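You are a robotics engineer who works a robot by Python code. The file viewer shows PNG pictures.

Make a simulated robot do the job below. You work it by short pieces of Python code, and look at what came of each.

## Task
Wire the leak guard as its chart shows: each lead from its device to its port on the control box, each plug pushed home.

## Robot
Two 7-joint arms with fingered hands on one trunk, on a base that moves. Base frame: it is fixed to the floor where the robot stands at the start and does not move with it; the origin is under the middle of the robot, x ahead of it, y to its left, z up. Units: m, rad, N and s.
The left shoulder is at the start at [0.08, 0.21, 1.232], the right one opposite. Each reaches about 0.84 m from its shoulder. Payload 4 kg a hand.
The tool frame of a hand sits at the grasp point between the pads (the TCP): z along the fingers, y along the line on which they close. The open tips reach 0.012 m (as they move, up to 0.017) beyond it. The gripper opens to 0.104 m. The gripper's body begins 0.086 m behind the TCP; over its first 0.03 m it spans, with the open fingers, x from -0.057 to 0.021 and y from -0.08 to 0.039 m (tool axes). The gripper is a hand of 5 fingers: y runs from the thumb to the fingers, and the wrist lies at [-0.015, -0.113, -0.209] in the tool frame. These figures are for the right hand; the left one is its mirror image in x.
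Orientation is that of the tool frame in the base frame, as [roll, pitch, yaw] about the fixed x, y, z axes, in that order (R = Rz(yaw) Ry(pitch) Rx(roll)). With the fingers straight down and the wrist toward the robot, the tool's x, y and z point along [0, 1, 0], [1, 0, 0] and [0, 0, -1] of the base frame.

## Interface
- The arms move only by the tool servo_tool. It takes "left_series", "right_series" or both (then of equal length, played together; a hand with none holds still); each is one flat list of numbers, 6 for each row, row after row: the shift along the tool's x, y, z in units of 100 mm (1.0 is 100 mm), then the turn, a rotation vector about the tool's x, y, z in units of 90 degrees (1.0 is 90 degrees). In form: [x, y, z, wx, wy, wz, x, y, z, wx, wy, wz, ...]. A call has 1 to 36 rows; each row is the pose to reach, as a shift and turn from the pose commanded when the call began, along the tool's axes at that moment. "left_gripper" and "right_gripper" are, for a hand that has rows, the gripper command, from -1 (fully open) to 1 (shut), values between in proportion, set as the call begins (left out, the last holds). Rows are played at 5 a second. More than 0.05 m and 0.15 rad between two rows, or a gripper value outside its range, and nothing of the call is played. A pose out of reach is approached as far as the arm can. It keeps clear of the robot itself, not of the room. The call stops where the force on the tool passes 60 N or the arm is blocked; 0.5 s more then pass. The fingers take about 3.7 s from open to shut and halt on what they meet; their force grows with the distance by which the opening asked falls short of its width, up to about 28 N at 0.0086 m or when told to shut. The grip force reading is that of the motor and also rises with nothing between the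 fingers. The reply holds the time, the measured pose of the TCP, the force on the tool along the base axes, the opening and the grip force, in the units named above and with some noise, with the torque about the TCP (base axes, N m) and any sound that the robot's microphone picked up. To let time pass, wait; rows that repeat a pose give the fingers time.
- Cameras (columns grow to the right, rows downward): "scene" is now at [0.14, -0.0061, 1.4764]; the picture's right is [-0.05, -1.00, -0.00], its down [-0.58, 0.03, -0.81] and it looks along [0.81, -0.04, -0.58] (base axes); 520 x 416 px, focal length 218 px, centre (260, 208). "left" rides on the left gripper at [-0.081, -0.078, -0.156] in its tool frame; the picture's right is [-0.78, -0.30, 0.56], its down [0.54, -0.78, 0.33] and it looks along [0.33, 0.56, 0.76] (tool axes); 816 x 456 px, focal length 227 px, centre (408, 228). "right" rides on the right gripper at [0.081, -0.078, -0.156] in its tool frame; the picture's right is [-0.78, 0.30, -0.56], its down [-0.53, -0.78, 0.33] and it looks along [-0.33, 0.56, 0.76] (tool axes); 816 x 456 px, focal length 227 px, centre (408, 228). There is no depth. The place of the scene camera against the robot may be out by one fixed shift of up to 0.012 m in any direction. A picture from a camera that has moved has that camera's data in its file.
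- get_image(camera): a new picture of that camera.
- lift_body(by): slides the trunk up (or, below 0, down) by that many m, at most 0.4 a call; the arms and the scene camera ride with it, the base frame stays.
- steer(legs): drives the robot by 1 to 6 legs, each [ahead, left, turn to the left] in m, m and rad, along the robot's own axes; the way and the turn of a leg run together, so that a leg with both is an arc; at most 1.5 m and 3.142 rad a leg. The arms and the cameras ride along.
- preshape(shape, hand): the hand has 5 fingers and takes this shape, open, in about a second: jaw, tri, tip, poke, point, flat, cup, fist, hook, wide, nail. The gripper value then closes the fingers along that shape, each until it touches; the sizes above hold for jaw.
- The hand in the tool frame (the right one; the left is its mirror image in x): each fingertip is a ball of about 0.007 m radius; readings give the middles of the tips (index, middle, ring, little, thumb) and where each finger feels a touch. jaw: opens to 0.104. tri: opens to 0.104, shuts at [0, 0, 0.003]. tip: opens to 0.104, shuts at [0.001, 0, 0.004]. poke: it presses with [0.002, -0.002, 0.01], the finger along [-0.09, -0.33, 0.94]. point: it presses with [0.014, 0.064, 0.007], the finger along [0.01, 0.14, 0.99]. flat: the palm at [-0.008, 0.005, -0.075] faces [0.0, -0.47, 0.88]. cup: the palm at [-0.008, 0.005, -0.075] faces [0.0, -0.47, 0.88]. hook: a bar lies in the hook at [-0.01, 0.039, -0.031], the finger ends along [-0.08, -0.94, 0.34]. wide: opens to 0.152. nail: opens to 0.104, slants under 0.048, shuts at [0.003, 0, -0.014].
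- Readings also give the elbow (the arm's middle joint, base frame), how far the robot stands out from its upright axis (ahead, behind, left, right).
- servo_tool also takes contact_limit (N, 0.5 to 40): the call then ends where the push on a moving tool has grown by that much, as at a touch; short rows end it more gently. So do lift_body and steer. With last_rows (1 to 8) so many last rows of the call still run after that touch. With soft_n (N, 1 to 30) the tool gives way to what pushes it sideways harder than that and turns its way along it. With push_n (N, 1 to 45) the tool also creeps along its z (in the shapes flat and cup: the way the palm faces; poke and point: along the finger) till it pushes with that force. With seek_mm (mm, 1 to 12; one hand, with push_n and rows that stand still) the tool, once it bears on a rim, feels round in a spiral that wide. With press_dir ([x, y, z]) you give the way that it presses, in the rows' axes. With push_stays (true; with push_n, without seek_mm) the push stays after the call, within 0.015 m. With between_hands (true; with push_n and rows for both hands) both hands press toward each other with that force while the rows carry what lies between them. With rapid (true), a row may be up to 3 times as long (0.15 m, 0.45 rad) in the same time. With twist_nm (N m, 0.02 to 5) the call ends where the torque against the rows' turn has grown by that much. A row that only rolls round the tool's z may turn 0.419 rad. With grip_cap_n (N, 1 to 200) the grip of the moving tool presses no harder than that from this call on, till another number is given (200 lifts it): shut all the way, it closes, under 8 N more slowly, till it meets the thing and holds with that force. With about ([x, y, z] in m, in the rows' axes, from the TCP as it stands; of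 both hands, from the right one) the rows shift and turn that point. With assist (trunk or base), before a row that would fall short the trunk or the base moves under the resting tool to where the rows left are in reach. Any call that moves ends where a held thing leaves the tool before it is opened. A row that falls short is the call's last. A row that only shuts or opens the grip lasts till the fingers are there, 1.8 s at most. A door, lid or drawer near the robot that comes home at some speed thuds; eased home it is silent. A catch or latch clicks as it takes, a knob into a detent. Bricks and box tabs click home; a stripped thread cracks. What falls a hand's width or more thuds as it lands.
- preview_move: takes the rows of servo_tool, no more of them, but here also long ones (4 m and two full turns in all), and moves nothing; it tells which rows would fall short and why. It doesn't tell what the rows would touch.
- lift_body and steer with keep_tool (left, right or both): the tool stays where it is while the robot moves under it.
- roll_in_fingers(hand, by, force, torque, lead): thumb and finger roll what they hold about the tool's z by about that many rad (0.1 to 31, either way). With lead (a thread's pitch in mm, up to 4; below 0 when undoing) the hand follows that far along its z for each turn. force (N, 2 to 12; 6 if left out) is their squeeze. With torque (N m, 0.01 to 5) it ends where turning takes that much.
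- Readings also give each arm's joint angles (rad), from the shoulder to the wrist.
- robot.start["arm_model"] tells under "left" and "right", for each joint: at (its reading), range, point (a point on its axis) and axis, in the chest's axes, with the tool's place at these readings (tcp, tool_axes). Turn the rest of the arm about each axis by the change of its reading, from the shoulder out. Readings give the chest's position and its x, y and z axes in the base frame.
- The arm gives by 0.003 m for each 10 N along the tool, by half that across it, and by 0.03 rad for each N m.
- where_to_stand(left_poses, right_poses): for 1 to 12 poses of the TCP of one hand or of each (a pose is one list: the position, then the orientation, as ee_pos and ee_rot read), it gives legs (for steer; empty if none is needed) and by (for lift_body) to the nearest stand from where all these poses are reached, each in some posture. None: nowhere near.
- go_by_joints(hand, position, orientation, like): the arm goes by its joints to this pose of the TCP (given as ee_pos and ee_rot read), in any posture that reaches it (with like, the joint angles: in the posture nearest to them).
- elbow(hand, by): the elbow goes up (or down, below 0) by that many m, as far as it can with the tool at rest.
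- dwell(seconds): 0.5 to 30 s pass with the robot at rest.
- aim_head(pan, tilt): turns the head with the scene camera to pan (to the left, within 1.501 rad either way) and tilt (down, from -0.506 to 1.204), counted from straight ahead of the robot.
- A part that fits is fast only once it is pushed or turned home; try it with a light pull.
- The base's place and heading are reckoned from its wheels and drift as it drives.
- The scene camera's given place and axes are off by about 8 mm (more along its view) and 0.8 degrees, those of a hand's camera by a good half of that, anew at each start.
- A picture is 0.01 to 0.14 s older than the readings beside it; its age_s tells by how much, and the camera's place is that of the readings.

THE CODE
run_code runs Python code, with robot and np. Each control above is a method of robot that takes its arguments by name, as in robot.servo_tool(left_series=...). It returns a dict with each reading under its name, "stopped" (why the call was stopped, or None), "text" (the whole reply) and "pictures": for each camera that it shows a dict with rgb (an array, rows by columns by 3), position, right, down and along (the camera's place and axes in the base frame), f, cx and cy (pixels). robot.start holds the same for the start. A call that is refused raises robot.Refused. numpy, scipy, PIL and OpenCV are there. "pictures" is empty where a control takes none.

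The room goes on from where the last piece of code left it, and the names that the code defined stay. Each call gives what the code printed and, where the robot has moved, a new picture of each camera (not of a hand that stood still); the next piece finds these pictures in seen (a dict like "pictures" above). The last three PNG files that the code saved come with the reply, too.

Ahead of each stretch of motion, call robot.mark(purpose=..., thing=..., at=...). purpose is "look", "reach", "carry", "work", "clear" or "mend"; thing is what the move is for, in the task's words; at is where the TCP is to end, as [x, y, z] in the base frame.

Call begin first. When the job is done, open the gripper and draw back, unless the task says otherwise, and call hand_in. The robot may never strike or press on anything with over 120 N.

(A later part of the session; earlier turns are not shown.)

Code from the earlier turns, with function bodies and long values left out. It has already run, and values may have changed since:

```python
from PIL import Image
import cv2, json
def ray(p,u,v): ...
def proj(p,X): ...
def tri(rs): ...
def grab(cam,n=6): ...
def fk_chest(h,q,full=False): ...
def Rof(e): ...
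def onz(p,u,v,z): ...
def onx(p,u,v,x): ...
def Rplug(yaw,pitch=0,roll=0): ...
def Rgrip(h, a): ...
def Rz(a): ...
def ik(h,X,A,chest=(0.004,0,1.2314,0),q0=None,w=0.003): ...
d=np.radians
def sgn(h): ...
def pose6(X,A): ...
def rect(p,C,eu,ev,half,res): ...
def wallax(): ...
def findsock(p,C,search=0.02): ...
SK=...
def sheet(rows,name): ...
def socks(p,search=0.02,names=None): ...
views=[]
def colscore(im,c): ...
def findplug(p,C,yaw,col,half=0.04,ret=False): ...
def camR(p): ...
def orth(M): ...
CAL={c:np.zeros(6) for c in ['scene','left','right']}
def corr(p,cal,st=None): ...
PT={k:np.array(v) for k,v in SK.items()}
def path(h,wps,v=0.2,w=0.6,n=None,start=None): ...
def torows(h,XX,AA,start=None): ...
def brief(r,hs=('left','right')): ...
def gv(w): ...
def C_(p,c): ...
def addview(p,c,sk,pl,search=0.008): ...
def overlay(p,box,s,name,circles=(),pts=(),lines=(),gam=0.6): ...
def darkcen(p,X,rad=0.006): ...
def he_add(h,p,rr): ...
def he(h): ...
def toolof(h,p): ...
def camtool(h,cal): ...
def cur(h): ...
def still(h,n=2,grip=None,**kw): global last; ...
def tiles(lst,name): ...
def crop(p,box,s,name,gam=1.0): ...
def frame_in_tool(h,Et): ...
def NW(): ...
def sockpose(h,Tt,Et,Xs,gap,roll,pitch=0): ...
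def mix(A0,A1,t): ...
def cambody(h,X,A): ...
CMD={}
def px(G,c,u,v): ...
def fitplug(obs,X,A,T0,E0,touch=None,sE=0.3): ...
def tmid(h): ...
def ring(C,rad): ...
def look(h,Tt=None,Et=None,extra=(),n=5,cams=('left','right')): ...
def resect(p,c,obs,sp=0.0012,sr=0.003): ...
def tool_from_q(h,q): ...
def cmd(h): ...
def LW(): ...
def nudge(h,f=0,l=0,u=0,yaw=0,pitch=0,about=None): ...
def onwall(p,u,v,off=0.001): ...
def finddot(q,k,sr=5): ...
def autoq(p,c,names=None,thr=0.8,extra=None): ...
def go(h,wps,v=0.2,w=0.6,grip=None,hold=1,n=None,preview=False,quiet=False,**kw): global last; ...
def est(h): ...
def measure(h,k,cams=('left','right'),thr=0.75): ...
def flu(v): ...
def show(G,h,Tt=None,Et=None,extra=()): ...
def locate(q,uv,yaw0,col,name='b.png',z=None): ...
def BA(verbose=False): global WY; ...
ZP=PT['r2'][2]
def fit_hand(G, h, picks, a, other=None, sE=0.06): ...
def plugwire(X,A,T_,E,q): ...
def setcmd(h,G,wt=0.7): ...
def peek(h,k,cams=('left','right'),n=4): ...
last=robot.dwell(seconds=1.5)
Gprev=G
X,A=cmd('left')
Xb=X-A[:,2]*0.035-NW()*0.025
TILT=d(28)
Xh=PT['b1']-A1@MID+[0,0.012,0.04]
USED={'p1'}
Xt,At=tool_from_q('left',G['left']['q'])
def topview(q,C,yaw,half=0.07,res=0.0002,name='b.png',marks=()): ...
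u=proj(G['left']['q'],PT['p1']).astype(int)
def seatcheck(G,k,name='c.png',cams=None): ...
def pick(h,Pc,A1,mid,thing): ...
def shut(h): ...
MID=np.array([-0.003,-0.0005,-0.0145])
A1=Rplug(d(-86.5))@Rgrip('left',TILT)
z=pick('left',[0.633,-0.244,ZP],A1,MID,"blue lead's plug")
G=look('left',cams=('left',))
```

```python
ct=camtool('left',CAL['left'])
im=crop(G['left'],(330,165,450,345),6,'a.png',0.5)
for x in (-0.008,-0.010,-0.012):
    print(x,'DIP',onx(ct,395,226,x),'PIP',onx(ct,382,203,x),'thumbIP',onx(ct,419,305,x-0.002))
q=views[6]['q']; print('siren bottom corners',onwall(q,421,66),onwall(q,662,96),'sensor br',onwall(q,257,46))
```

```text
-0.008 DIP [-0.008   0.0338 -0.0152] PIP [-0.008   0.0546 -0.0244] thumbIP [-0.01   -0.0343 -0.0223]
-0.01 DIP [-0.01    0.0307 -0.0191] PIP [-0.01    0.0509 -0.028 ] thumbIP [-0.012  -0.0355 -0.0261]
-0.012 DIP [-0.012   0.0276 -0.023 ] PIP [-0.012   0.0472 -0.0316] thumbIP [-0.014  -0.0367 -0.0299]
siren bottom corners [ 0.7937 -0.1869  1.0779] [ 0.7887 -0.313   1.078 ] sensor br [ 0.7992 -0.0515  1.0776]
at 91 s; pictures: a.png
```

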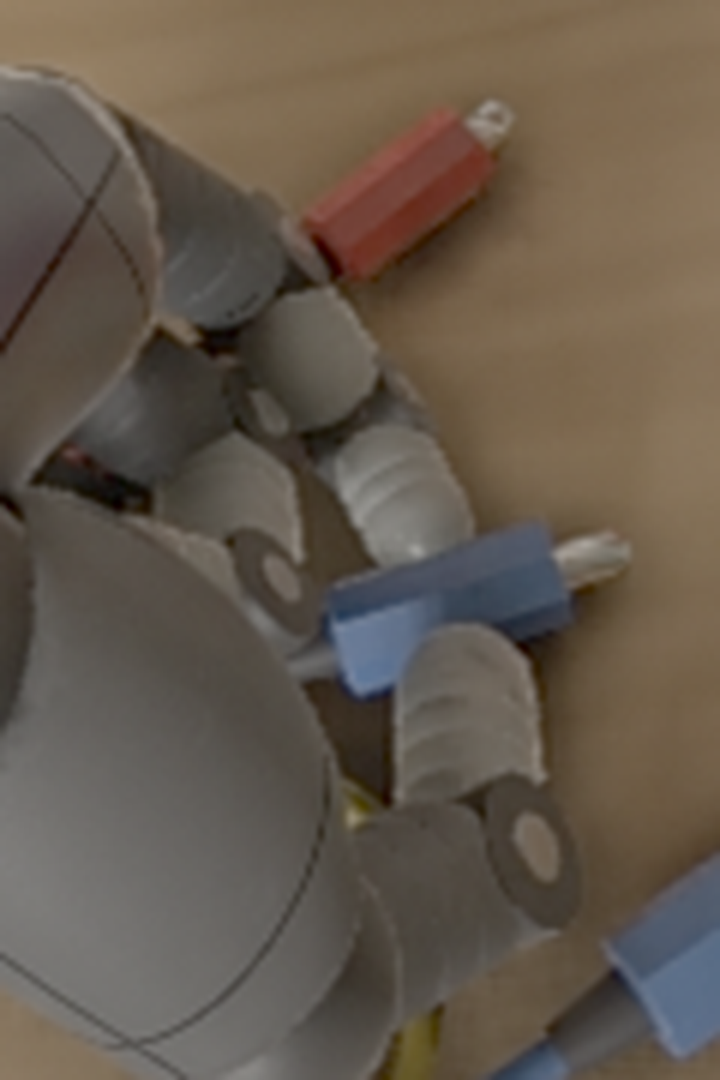

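```python
gp=np.array([-0.0028,-0.001,-0.0135]); X,A=cmd('left'); A2=Rplug(d(-86.5))@Rgrip('left',d(35)); X2=X+A@gp-A2@gp+[0,0,0.0007]
robot.mark(purpose="carry",thing="blue lead's plug to port 2",at=(PT['p2']-NW()*0.025).tolist())
go('left',[(X2,A2)],w=0.2,hold=0,contact_limit=8)
if not last['stopped']:
    go('left',[(X2+[0.002,0.002,0.012],A2)],v=0.02,grip=1.0,grip_cap_n=14,hold=1)
G=look('left',cams=('left',))
```

```text
stopped: None clock 92.1
left [0.6345, -0.2496, 0.8743] [3.139, 0.605, 1.63] F [-0.6, 0.6, 3.2] M [0.06, -0.02, 0.02] w 0.0077 g 5.6 
   q [0.286, 0.918, -1.752, 1.656, 0.14, -0.998, 1.995] elb [0.4952, 0.1758, 1.0531] chest z 1.2342 
   tips [[-0.0029, 0.01, -0.0131], [0.0076, -0.0021, -0.059], [0.0249, -0.0043, -0.0661], [0.0367, -0.0055, -0.0695], [-0.0029, -0.0139, -0.0151]]
   left_touch : [[-0.0031, 0.0054, -0.0121], None, None, None, [-0.0024, -0.0078, -0.014]]
   left joints allow a turn about the tool's z of : [6.109, -2.094]
   err mm [0.3 0.7 0.2] deg [ 0.33 -0.08 -0.08]
stopped: None clock 93.6
left [0.6358, -0.2464, 0.8869] [3.141, 0.607, 1.631] F [0.0, -0.5, -0.5] M [-0.03, -0.01, 0.02] w 0.0057 g 6.1 
   q [0.295, 0.935, -1.735, 1.682, 0.169, -1.018, 1.977] elb [0.496, 0.18, 1.058] chest z 1.2342 
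   tips [[-0.0029, 0.01, -0.0131], [0.0076, -0.0021, -0.059], [0.0249, -0.0043, -0.0661], [0.0369, -0.0054, -0.0708], [-0.0023, -0.0148, -0.0147]]
   left_touch : [[-0.0026, 0.0049, -0.0131], None, None, None, [-0.0016, -0.0078, -0.0129]]
   left joints allow a turn about the tool's z of : [6.283, -2.094]
   err mm [0.2 1.4 1. ] deg [ 0.23 -0.04 -0.14]
at 94 s; pictures: scene, left, a.png
```

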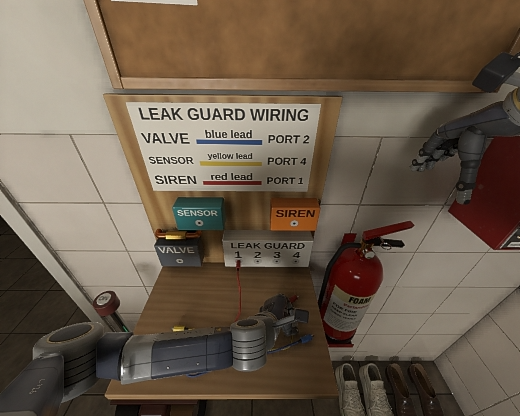

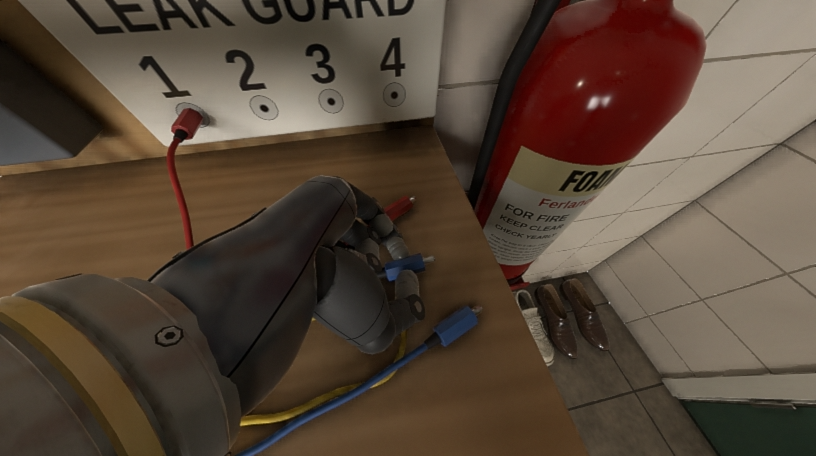

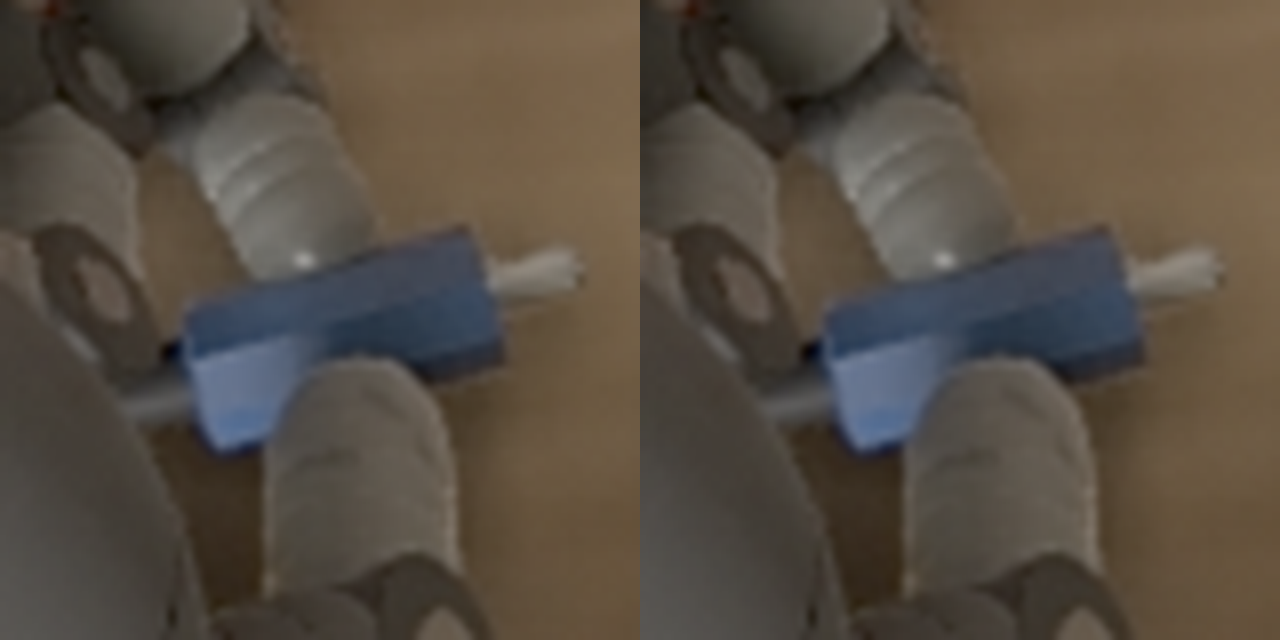

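```python
still('left',2,grip=1.0,grip_cap_n=14)
G=look('left',cams=('left',))
```

```text
stopped: None clock 94.1
left [0.6361, -0.2464, 0.8868] [3.141, 0.607, 1.631] F [0.1, -0.1, -0.2] M [-0.03, 0.0, -0.05] w 0.0057 g 6.0 
   q [0.295, 0.935, -1.735, 1.682, 0.169, -1.018, 1.977] elb [0.496, 0.18, 1.058] chest z 1.2342 
   tips [[-0.0029, 0.01, -0.0131], [0.0076, -0.0021, -0.059], [0.0249, -0.0043, -0.0661], [0.0369, -0.0054, -0.0708], [-0.0023, -0.0148, -0.0147]]
   left_mean force : [0.08, -0.11, -0.16]
   left_touch : [[-0.0028, 0.0051, -0.0125], None, None, None, [-0.0018, -0.0082, -0.0131]]
   right_mean force : [-0.16, 0.87, 0.3]
   left joints allow a turn about the tool's z of : [6.283, -2.094]
at 94 s; pictures: scene, a.png
```

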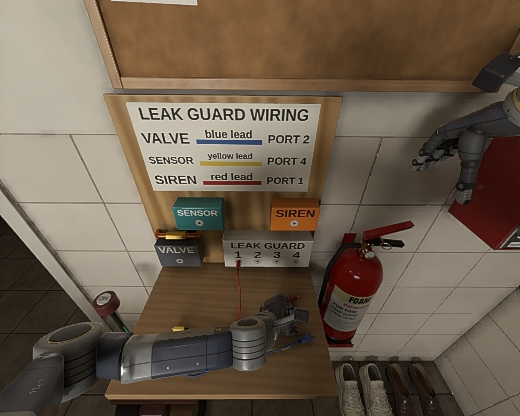

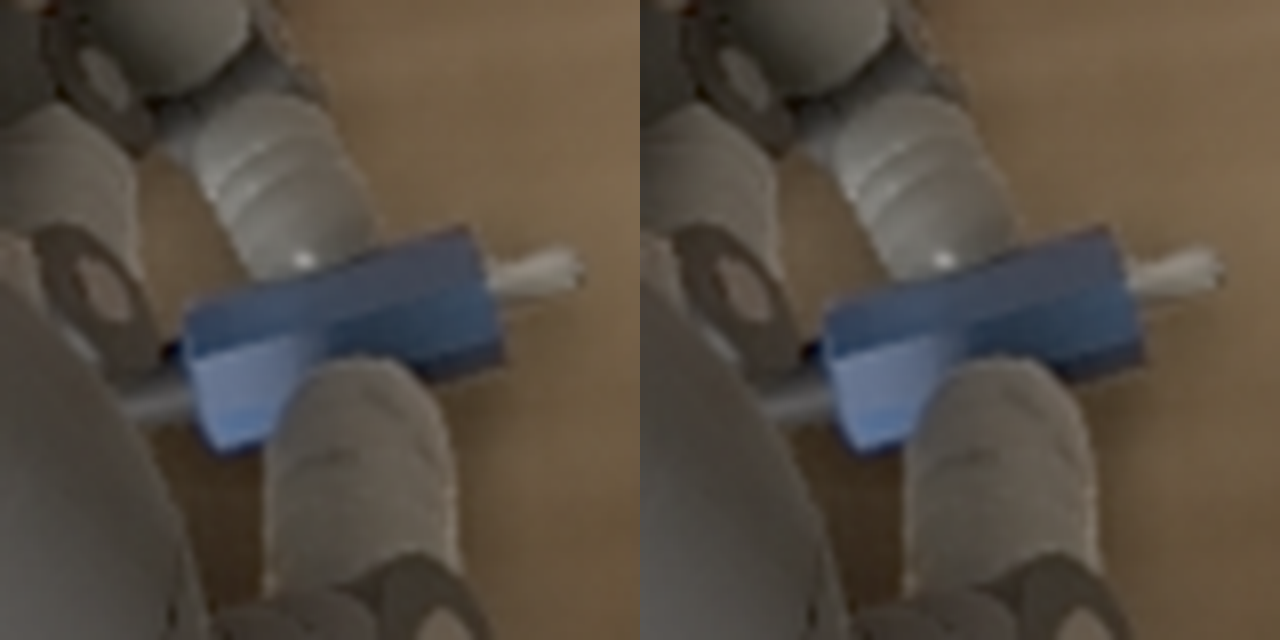

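```python
still('left',2,grip=0.97,grip_cap_n=16)
G=look('left',cams=('left',))
```

```text
stopped: None clock 94.7
left [0.636, -0.2464, 0.8867] [3.141, 0.607, 1.631] F [-0.5, 0.0, -0.2] M [0.01, -0.03, -0.01] w 0.0058 g 7.1 
   q [0.295, 0.935, -1.735, 1.682, 0.169, -1.018, 1.977] elb [0.496, 0.18, 1.058] chest z 1.2342 
   tips [[-0.0029, 0.01, -0.0131], [0.0076, -0.0021, -0.059], [0.0249, -0.0043, -0.0661], [0.0369, -0.0054, -0.0708], [-0.0023, -0.0148, -0.0147]]
   left_mean force : [-0.32, -0.18, -0.11]
   left_touch : [[-0.0033, 0.005, -0.013], None, None, None, [-0.0025, -0.0081, -0.0132]]
   right_mean force : [0.19, -0.18, 0.37]
   left joints allow a turn about the tool's z of : [6.283, -2.094]
at 95 s; pictures: scene, a.png
```

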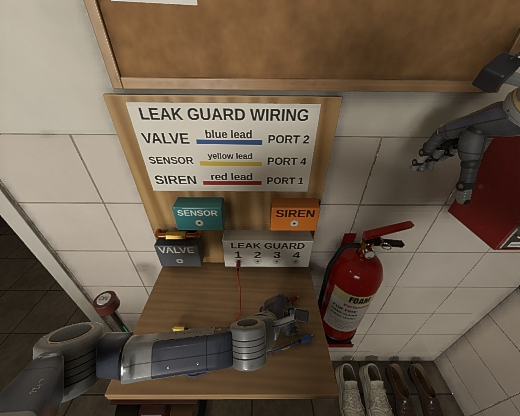

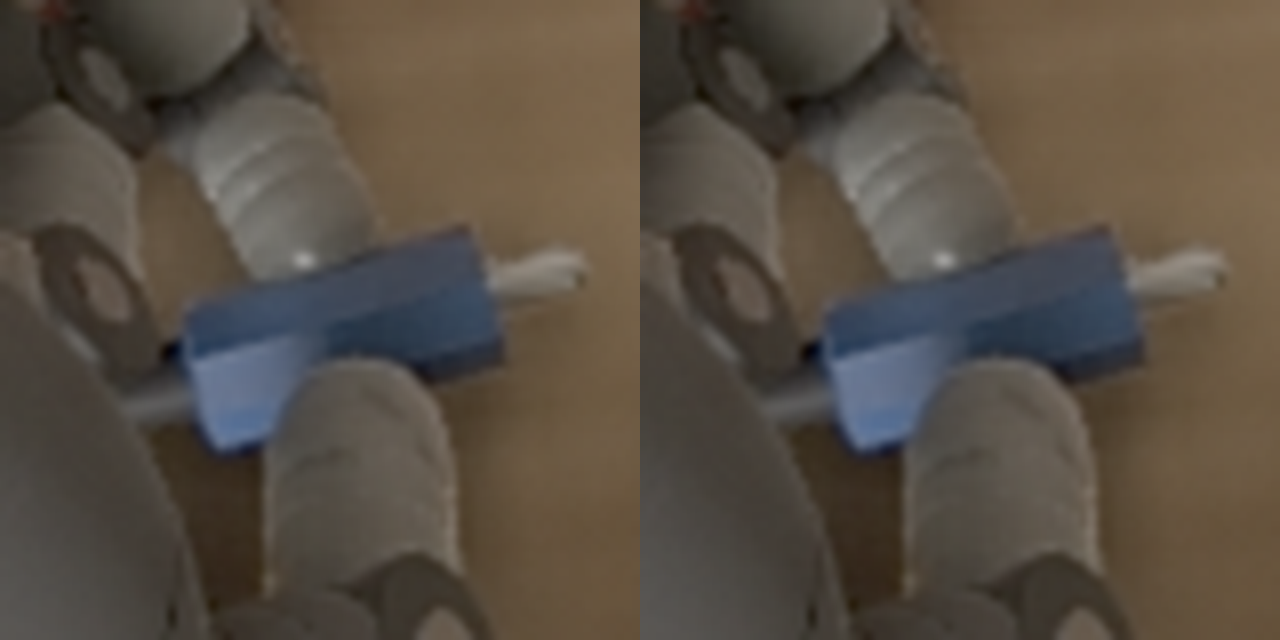

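```python
Tt,Et=fit_hand(G,'left',{'tip':(589,266),'front':(487,294),'rear':(200,384)},d(33))
ROLL=d(10); Xp,Ap=sockpose('left',Tt,Et,PT['p2'],0.012,ROLL); X,A=cmd('left')
go('left',[(X+[0.012,0.012,0.008],mix(A,Ap,0.1))],v=0.03,w=0.3,grip=1.0,grip_cap_n=27,hold=1)
X,A=cmd('left')
wps=[((X+Xp)/2+[0,0.01,0.012],mix(A,Ap,0.55)),(Xp,Ap)]
go('left',wps+[(Xp+NW()*0.03,Ap)],v=0.08,w=0.4,preview=True)
cb=cambody('left',Xp+NW()*0.0265,Ap); print(((cb-PT['p1'])@NW()).max().round(3),cb[:,1].min().round(3),cb[:,1].max().round(3),cb[:,2].min().round(3))
G=look('left',Tt,Et,cams=('left',))
```

```text
T [-0.0239 -0.0016  0.0006] E [-0.8402  0.0074  0.5422] yaw,pitch in hand [0.4 0.2] scale 0.004 grip to tip 0.0251 shift [0. 0. 0.] res [-0.3 -0.3  0.3  0.4 -0.  -0.1  0.   0.   0.1 -0.1 -0.   0.   0.   0. ]
stopped: None clock 96.2
left [0.6483, -0.2355, 0.8931] [-3.123, 0.614, 1.781] F [0.4, 0.4, 0.3] M [0.02, -0.02, -0.03] w 0.0057 g 12.0 
   q [0.278, 0.916, -1.688, 1.696, 0.14, -1.141, 2.061] elb [0.4945, 0.1728, 1.0542] chest z 1.2339 
   tips [[-0.0029, 0.0086, -0.0129], [0.0076, -0.0021, -0.059], [0.0249, -0.0043, -0.0661], [0.0369, -0.0054, -0.0708], [-0.002, -0.0138, -0.0141]]
   left_touch : [[-0.0034, 0.0044, -0.0131], None, None, None, [-0.0016, -0.0095, -0.0127]]
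   left joints allow a turn about the tool's z of : [6.283, -2.094]
   err mm [ 0.1  0.5 -0.1] deg [ 0.34 -0.08 -0.39]
22 every row is in reach
left fingertips at the last pose, as now bent (base frame): [[0.788, -0.139, 0.948], [0.753, -0.142, 0.982], [0.735, -0.144, 0.979], [0.722, -0.144, 0.977], [0.785, -0.161, 0.953]]
-0.005 -0.222 -0.176 1.112
at 96 s; pictures: scene, left, a.png
```

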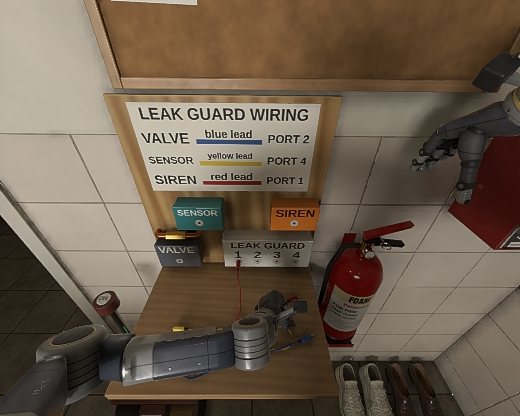

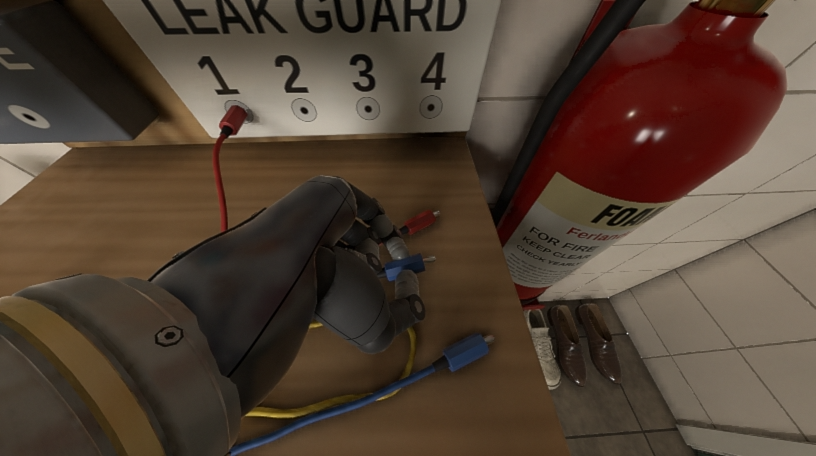

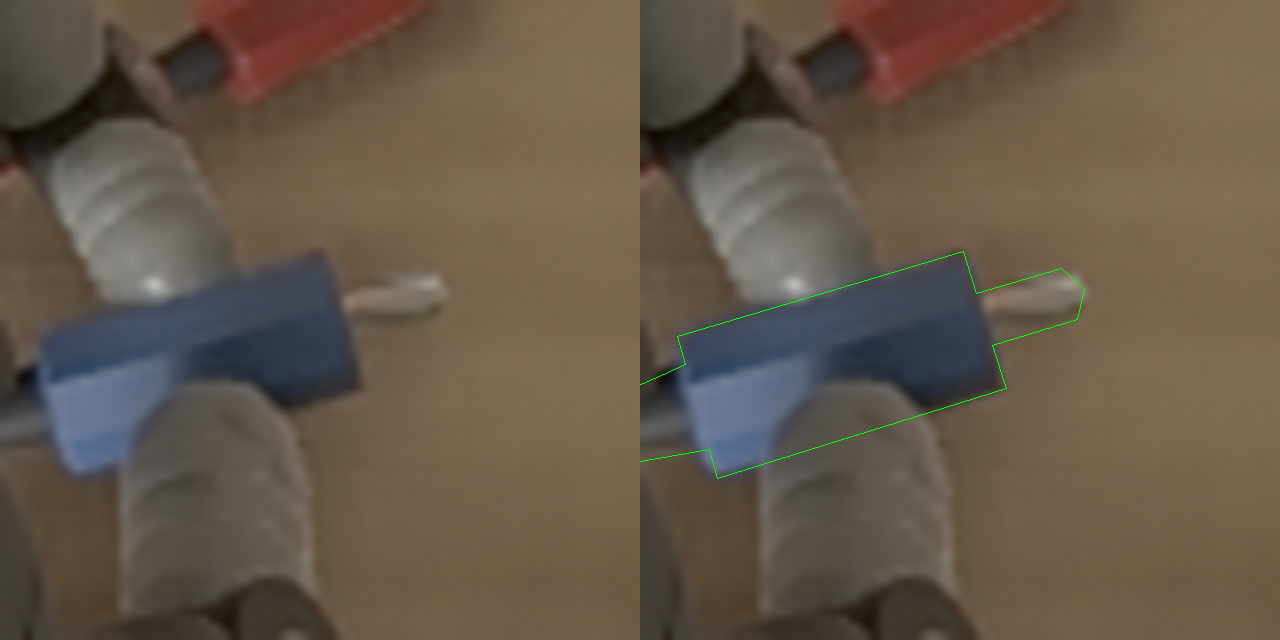

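```python
go('left',wps,v=0.08,w=0.4,hold=2)
G=measure('left','p2')
```

```text
stopped: None clock 100.5
left [0.7613, -0.1496, 0.9359] [-2.937, 0.57, -3.082] F [-0.7, -0.7, -0.9] M [-0.02, 0.0, -0.01] w 0.0057 g 12.2 
   q [-0.223, 1.026, -1.077, 1.107, 0.162, -1.895, 2.74] elb [0.5173, 0.0523, 1.0701] chest z 1.2336 
   tips [[-0.0043, 0.0081, -0.0125], [0.0076, -0.0021, -0.059], [0.0249, -0.0043, -0.0661], [0.0369, -0.0054, -0.0708], [-0.002, -0.0138, -0.0141]]
   left_mean force : [0.3, 0.02, -0.2]
   left_touch : [[-0.0032, 0.0058, -0.0133], None, None, None, [-0.0016, -0.0093, -0.0131]]
   right_mean force : [0.07, -0.13, -0.16]
   left joints allow a turn about the tool's z of : [6.283, -1.222]
   err mm [-0.4 -1.8  0.4] deg [ 0.04 -0.34 -0.14]
   valve [0.6 1.5] 0.37;   p2 [0.9 1.8] 0.9;   p3 [0.9 2.1] 0.79;
resect left [-0.1  1.2  0.3  1.1 -0.   0.8] [-0.1 -0.   0.1 -0. ]
   siren [-1.  -0.1] 0.93;   p2 [-1.  -0.4] 0.91;   p3 [ 1.4 -4.2] 0.55;   p4 [-0.8 -0.1] 0.94;
resect right [ 0.4 -0.4  0.1 -1.4 -0.2 -0.4] [ 0.1 -0.1 -0.   0.1 -0.  -0. ]
true-cmd [-0.4 -1.1  1.1] true-est [-0.   0.7  0.7]
tip-hole (f,l,u) [-12.47  -1.08   1.23]
at 101 s; pictures: scene, left, a.png
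```

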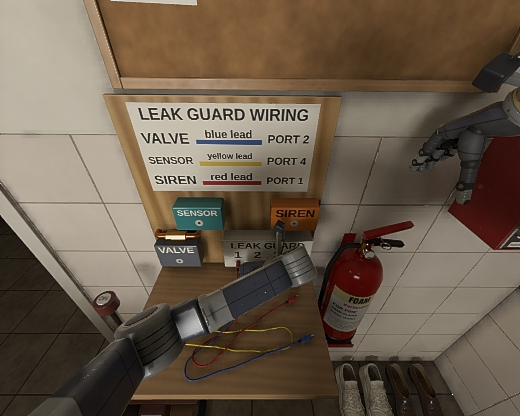

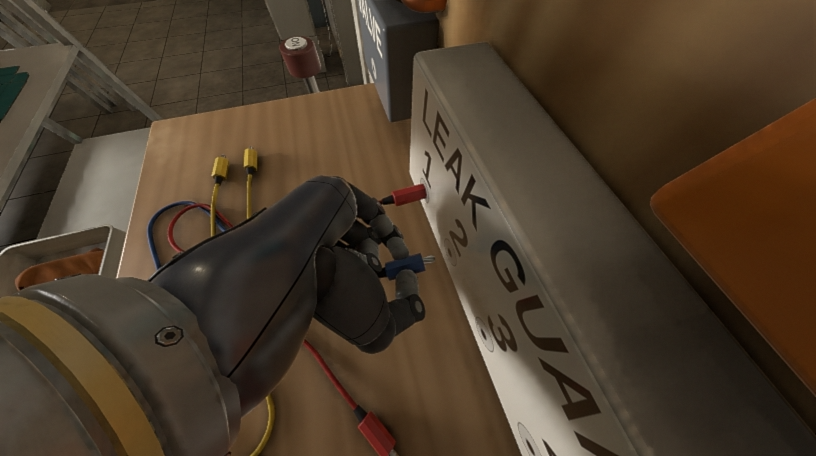

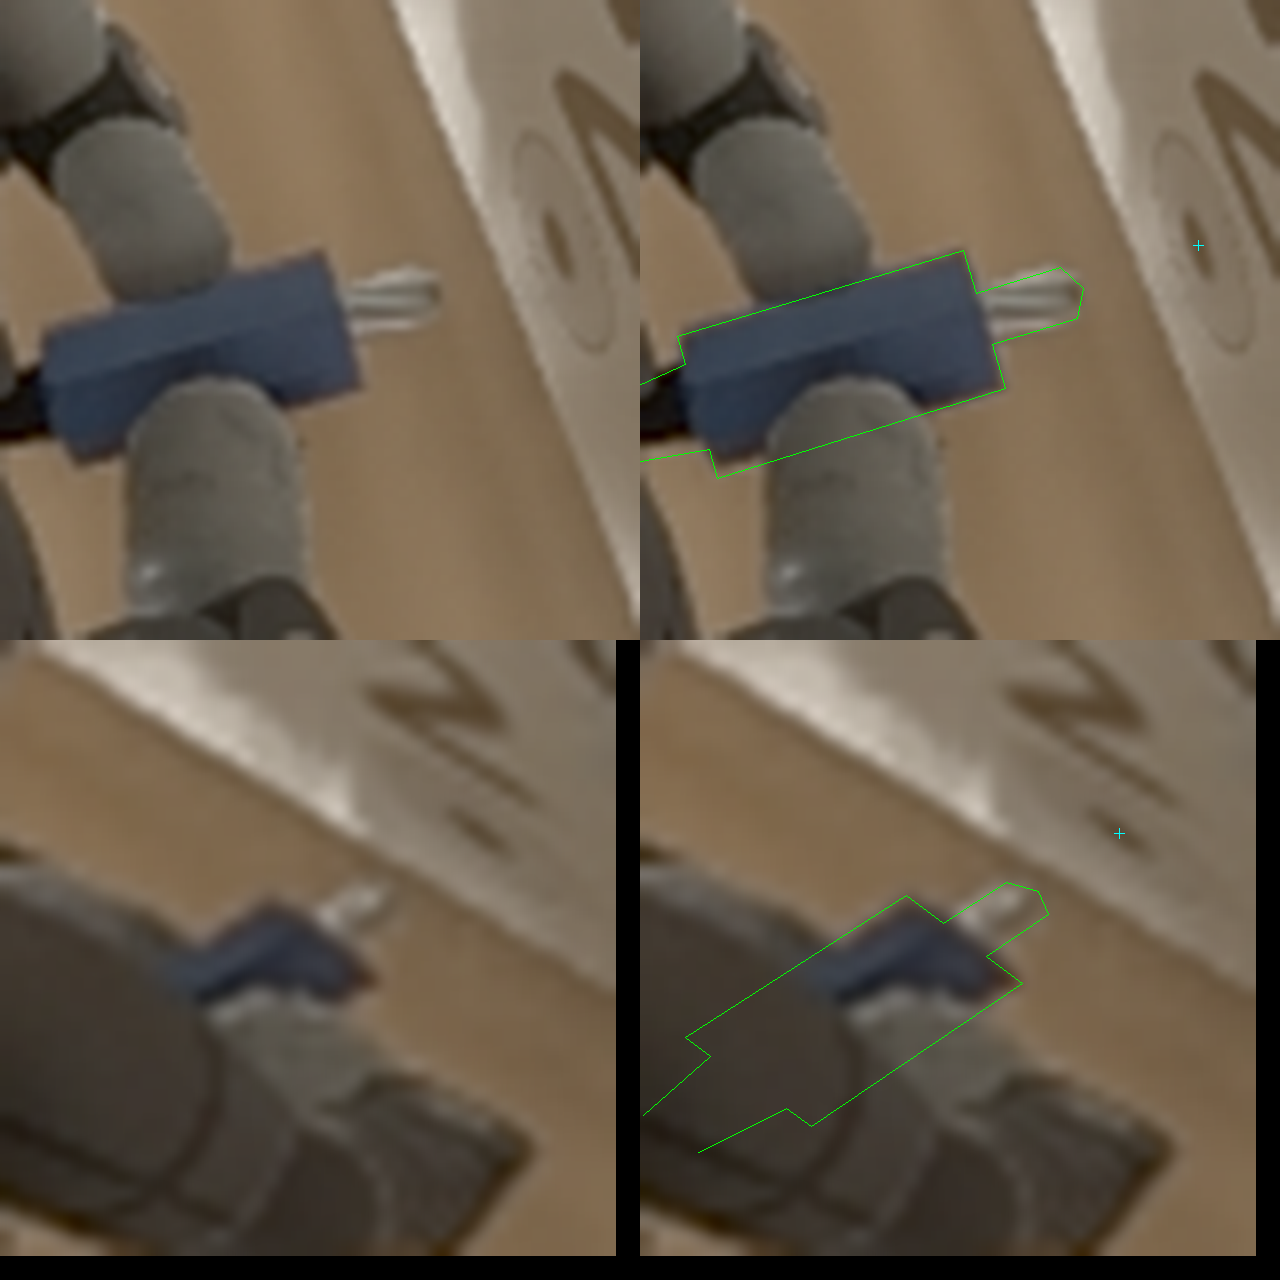

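```python
Tt,Et=fit_hand(G,'left',{'tip':(445,288),'front':(344,318),'rear':(58,398)},d(33),{'right':{'tip':(397,892),'front':(322,941)}},sE=0.08)
setcmd('left',G)
X1,A1=sockpose('left',Tt,Et,PT['p2'],0.003,ROLL)
robot.mark(purpose="work",thing="blue lead's plug into port 2",at=(X1+NW()*0.015).tolist())
go('left',[(X1,A1),(X1+NW()*0.009,A1)],v=0.01,w=0.1,hold=3)
G=peek('left','p2')
```

```text
T [-0.0239 -0.0016  0.0007] E [-0.8447 -0.0191  0.5349] yaw,pitch in hand [-1.1  0.7] scale -0.003 grip to tip 0.0256 shift [-0.0002  0.0001 -0.    ] res [-0.1  0.2  0.1 -0.2 -0.1  0.1  0.1  0.   0.1 -0.2 -0.1  0.1 -0.1  0.2  0.  -0.2  0.1 -0. ]
stopped: None clock 103.6
left [0.7791, -0.1483, 0.9352] [-2.941, 0.55, -3.059] F [-3.2, 0.3, -0.6] M [-0.02, -0.03, 0.03] w 0.0051 g 26.9 
   q [-0.25, 1.075, -1.07, 0.995, 0.206, -1.857, 2.728] elb [0.5253, 0.0415, 1.0837] chest z 1.2335 
   tips [[-0.0027, 0.009, -0.0129], [0.0076, -0.0021, -0.059], [0.0249, -0.0043, -0.0661], [0.0369, -0.0054, -0.0708], [-0.0004, -0.0133, -0.0156]]
   left_mean force : [-3.18, 1.14, -1.21]
   left_touch : [[-0.004, 0.0051, -0.0107], None, None, None, [-0.0031, -0.0079, -0.0119]]
   right_mean force : [-0.01, 0.44, 0.18]
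   left joints allow a turn about the tool's z of : [6.283, -0.698]
   err mm [-1.   0.8 -0.8] deg [ 0.27  0.16 -0.19]
   siren [-1.  -0.1] 0.95;   p3 [-0.6  0. ] 0.84;   p4 [-0.8 -0.1] 0.94;
resect right [ 0.3 -0.6  0.1 -0.4 -0.3 -0.8] [ 0.1 -0.  -0.1 -0.1  0.1  0.1]
tip-hole est [ 4.98  0.64 -0.9 ] cmd [6. 0. 0.]
at 104 s; pictures: scene, left, a.png
```

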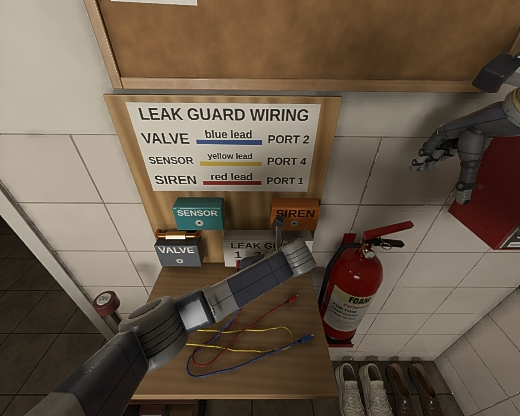

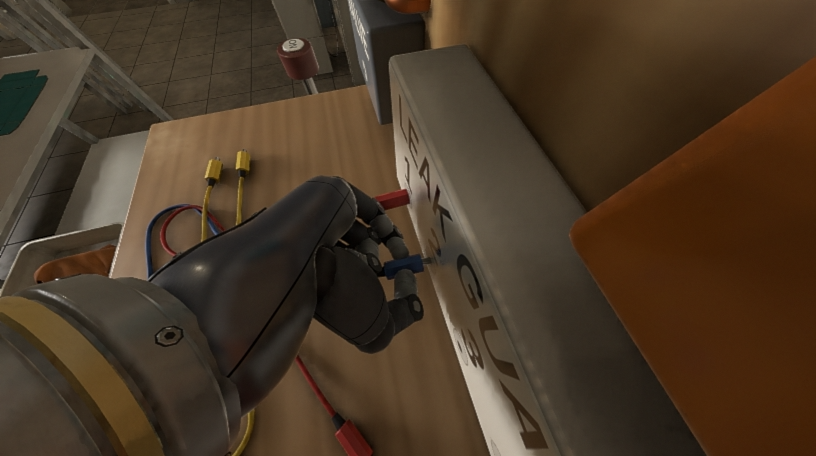

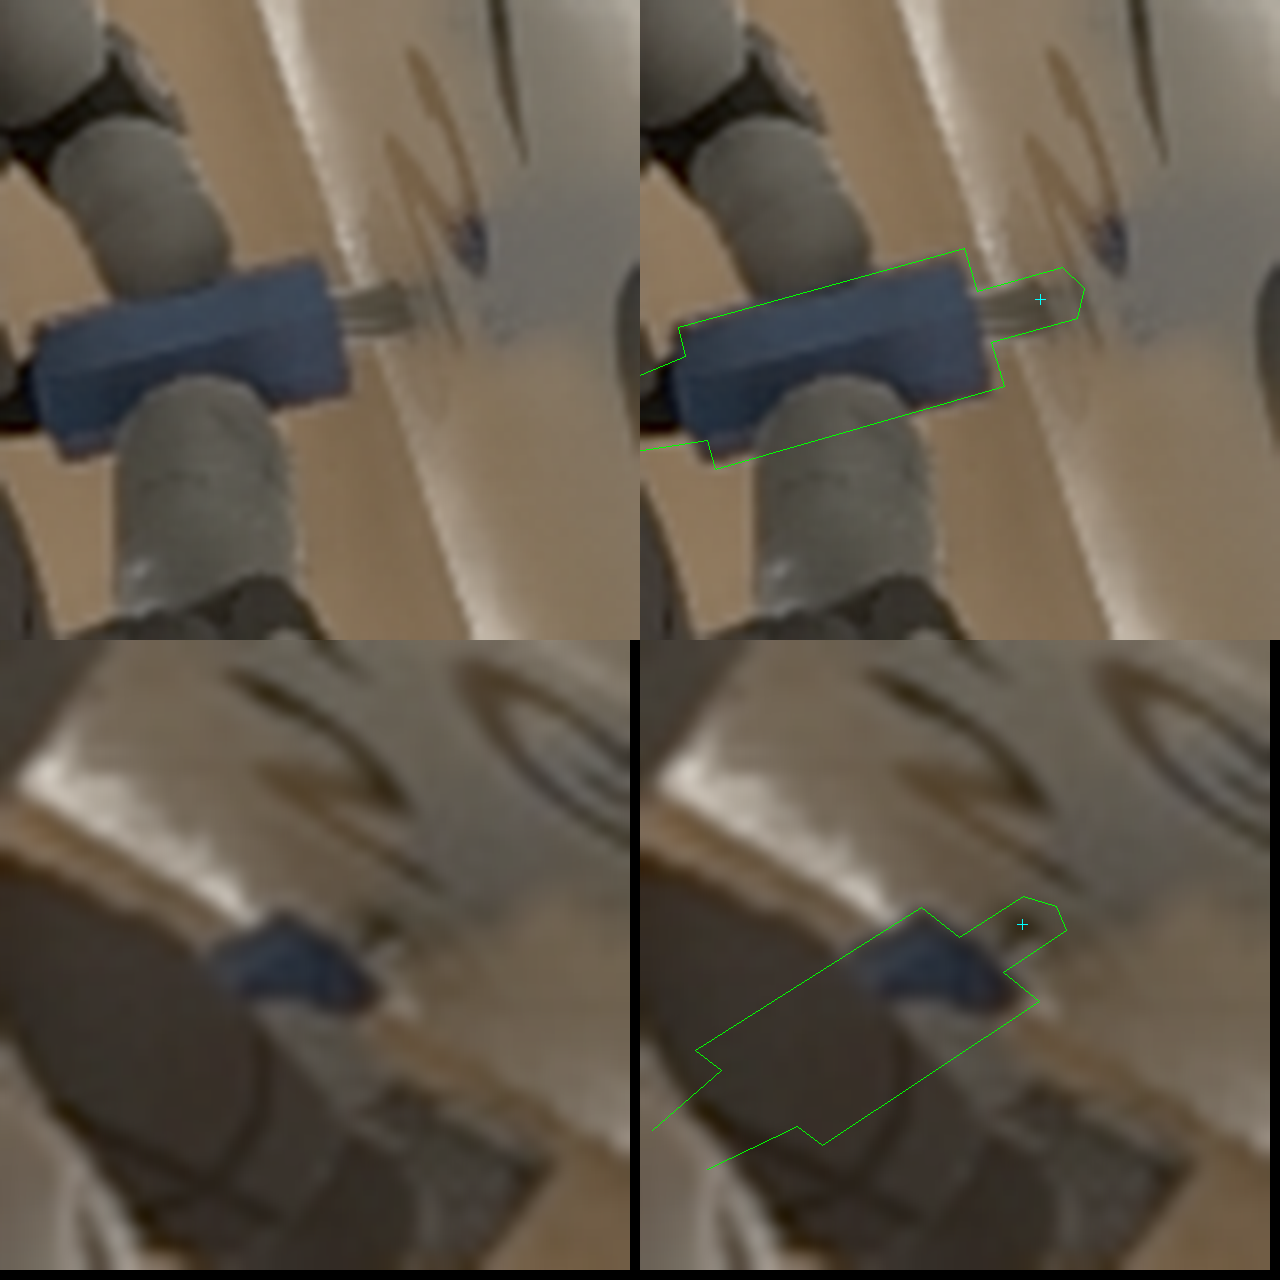

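```python
go('left',[nudge('left',3,0.3,-0.7),nudge('left',12,0.6,-0.5)],v=0.007,hold=2,grip=1.0,grip_cap_n=22)
G=peek('left','p2')
```

```text
stopped: None clock 106.3
left [0.7865, -0.1494, 0.9364] [-2.944, 0.548, -3.059] F [-14.5, 2.9, 0.4] M [-0.01, -0.16, 0.09] w 0.0055 g 21.9 
   q [-0.265, 1.093, -1.061, 0.941, 0.209, -1.826, 2.712] elb [0.5266, 0.0358, 1.0833] chest z 1.2327 
   tips [[-0.0027, 0.009, -0.0129], [0.0076, -0.0021, -0.059], [0.0249, -0.0043, -0.0661], [0.0369, -0.0054, -0.0708], [-0.0001, -0.0126, -0.0143]]
   left_mean force : [-13.87, 2.13, 0.35]
   left_touch : [[-0.0032, 0.0049, -0.0111], None, None, None, [-0.0017, -0.0088, -0.0127]]
   right_mean force : [-0.03, 0.22, 0.38]
   left joints allow a turn about the tool's z of : [6.283, -0.524]
   heard : snap
   err mm [-5.5 -0.1  0.6] deg [ 0.4   0.28 -0.06]
   siren [-1.  -0.9] 0.96;   p3 [-0.8 -0.8] 0.92;   p4 [-0.8 -0.6] 0.95;
resect right [ 0.  -0.7 -0.2 -1.4  0.7 -0.7] [ 0.1  0.  -0.1  0.   0.  -0. ]
tip-hole est [12.6   0.16  0.05] cmd [18.   0.6 -0.5]
at 106 s; pictures: scene, left, a.png
```

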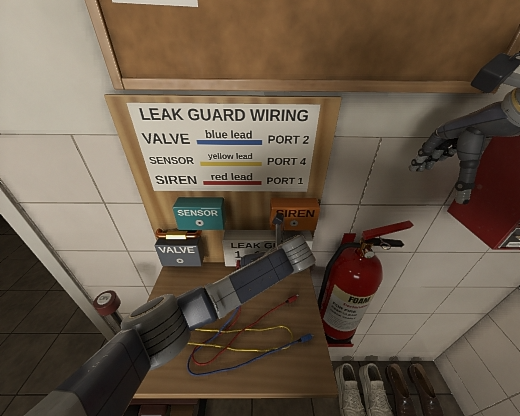

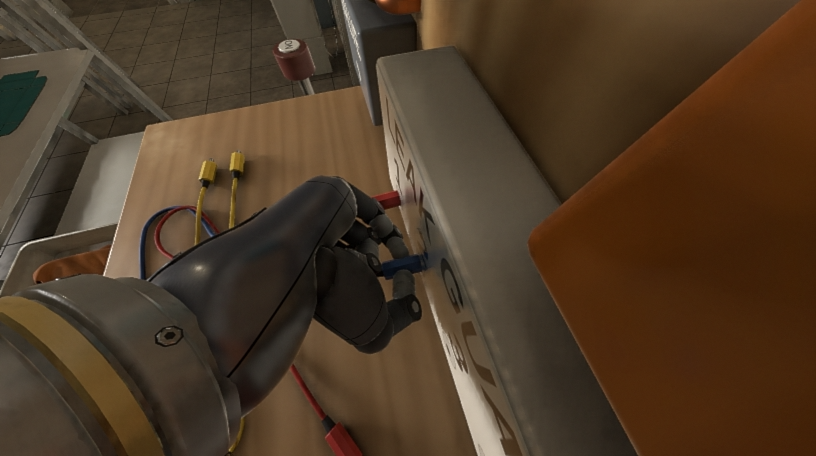

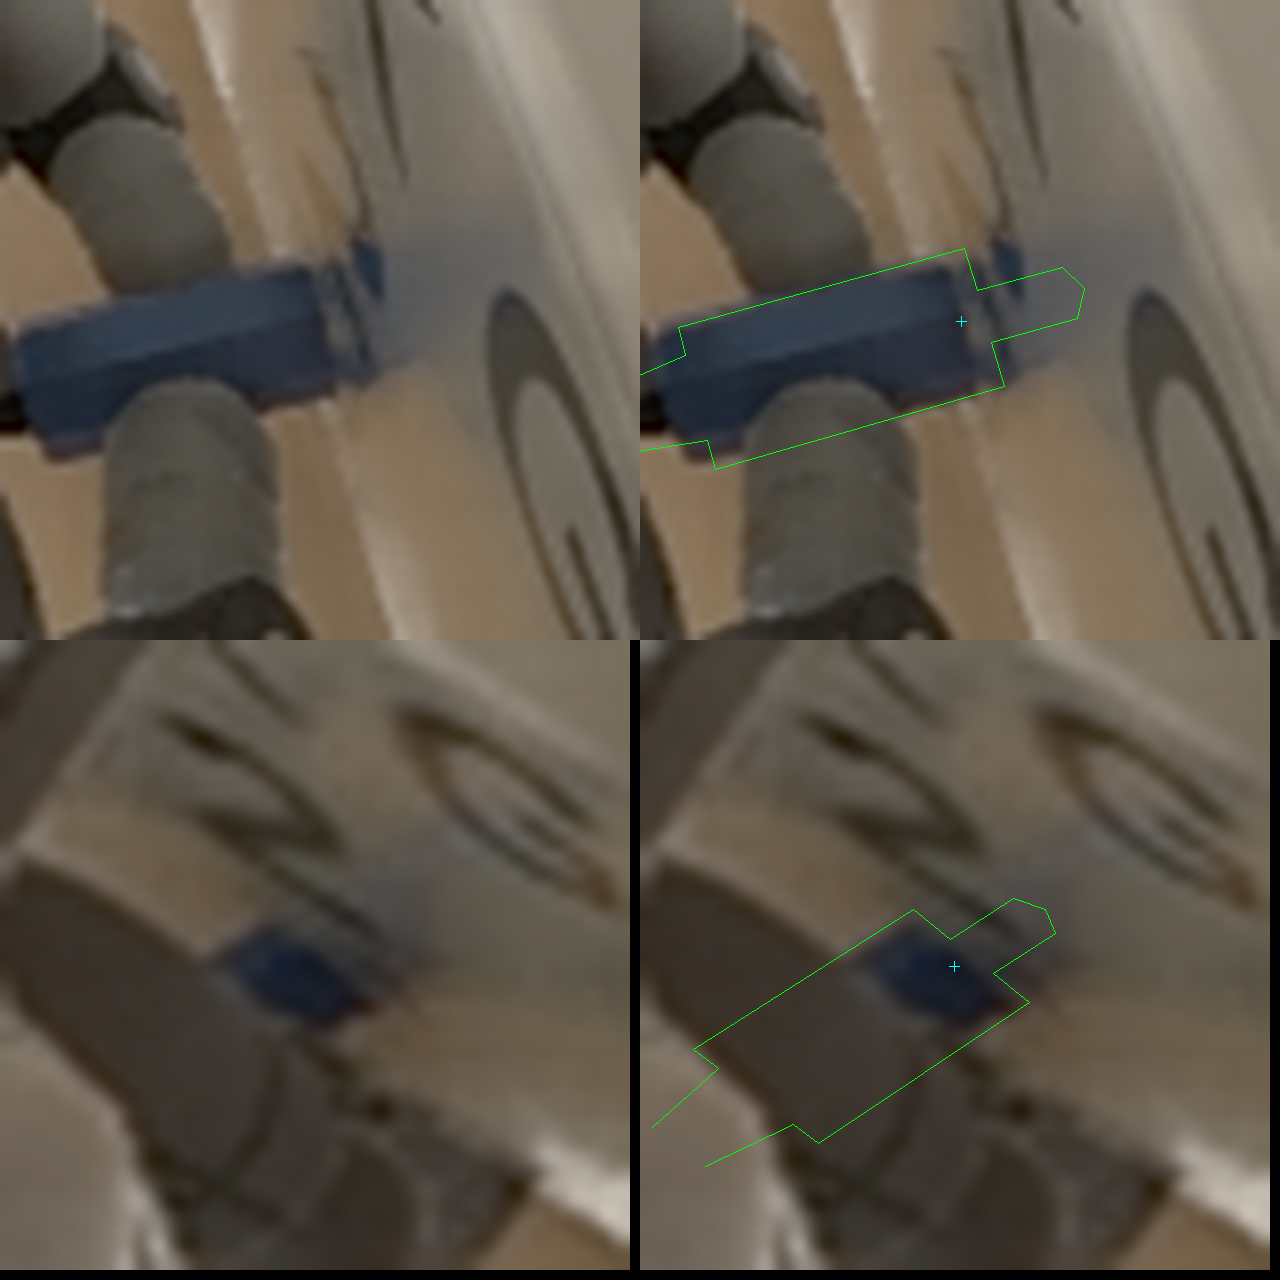

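```python
Pc,yw=locate(G['right']['q'],PT['r2'],-63,'r',name='c.png')
go('left',[nudge('left',-9.3,-0.3,0)],v=0.012,hold=2)
assert last['left_mean force'][0]>1.0
X,A=cmd('left'); Xb=X-A[:,2]*0.03-NW()*0.02
robot.mark(purpose="clear",thing="blue lead's plug in port 2",at=Xb.tolist())
go('left',[nudge('left',1.5,-1.5)],n=2,hold=1,grip=gv(0.024),quiet=True); print(last['left_width'],last.get('left_touch'),last['left_force'])
USED={'p1','p2'}
TILT=d(26); A1=Rplug(yw)@Rgrip('left',TILT); Xh=Pc-A1@MID+[0,0,0.035]-Rplug(yw)[:,0]*0.014
robot.mark(purpose="reach",thing="red lead's second plug",at=(Pc-A1@MID).tolist())
go('left',[(Xb,A),([0.715,-0.195,0.962],mix(A,A1,0.5)),(Xh,A1)],v=0.1,w=0.55,hold=2)
def hover_look(h,cams=None):
    G={c:grab(c,4) for c in (cams or [h])}
    for c in G: autoq(G[c],c,[k for k in SK if k not in USED],0.8)
    Xt,At=tool_from_q(h,G[h]['q']); G[h]['tool']=(Xt,At); print('true-cmd',Xt-cmd(h)[0]); return G
G=hover_look('left',['left','right'])
topview(G['left']['q'],Pc,yw); seatcheck(G,'p2')
```

```text
plug [ 0.6973 -0.2499  0.8884] -64.7
stopped: None clock 108.4
left [0.7836, -0.1489, 0.9364] [-2.943, 0.552, -3.062] F [3.6, 0.0, 0.4] M [0.0, 0.04, 0.01] w 0.0049 g 21.7 
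   q [-0.257, 1.08, -1.061, 0.976, 0.199, -1.843, 2.719] elb [0.5231, 0.0388, 1.0849] chest z 1.234 
   tips [[-0.0027, 0.009, -0.0129], [0.0076, -0.0021, -0.059], [0.0249, -0.0043, -0.0661], [0.0369, -0.0054, -0.0708], [-0.0014, -0.0132, -0.0144]]
   left_mean force : [2.04, 0.51, -0.58]
   left_touch : [[-0.0036, 0.0058, -0.0127], None, None, None, [-0.0017, -0.0083, -0.0128]]
   right_mean force : [-0.02, 0.19, 0.16]
   left joints allow a turn about the tool's z of : [6.283, -0.698]
   err mm [1.6 0.  0.9] deg [ 0.31  0.04 -0.28]
   err mm [ 1.   0.3 -0.3] deg [ 0.35  0.05 -0.3 ]
0.0262 [[-0.0001, 0.0538, -0.0314], None, None, None, None] [-0.6, 0.4, 0.9]
stopped: None clock 113.1
left [0.6924, -0.2401, 0.9083] [3.141, 0.449, 2.015] F [-0.4, 0.6, 0.1] M [0.01, 0.01, 0.02] w 0.0251 g 0.0 
   q [-0.012, 0.986, -1.445, 1.473, 0.223, -1.456, 2.053] elb [0.518, 0.1066, 1.0669] chest z 1.2341 
   tips [[-0.0017, 0.0203, -0.0146], [0.0091, -0.0037, -0.0479], [0.0246, -0.0068, -0.054], [0.0367, -0.0075, -0.0614], [-0.002, -0.0198, -0.0143]]
   left_mean force : [0.13, -0.66, 0.06]
   right_mean force : [0.17, -0.07, 0.27]
   left joints allow a turn about the tool's z of : [6.283, -1.745]
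   err mm [-0.8  0.9 -0.7] deg [0.24 0.11 0.11]
   valve [0.2 0. ] 0.95;   p3 [0.  0.1] 0.95;   p4 [-0.1  0.1] 0.96;
resect left [-0.1 -0.1  0.2 -0.1 -0.1  0.3] [-0.  0. -0. -0.  0.  0.]
   siren [0.8 0. ] 0.94;   p3 [ 3.2 -4. ] 0.83;   p4 [ 0.9 -0.2] 0.9;
resect right [ 0.1 -0.2  0.7  1.1  3.9  1.9] [ 0.4 -0.3 -1.9  3.5  0.2 -0.3]
true-cmd [-0.0007  0.0015 -0.0004]
at 113 s; pictures: scene, left, b.png, c.png
```

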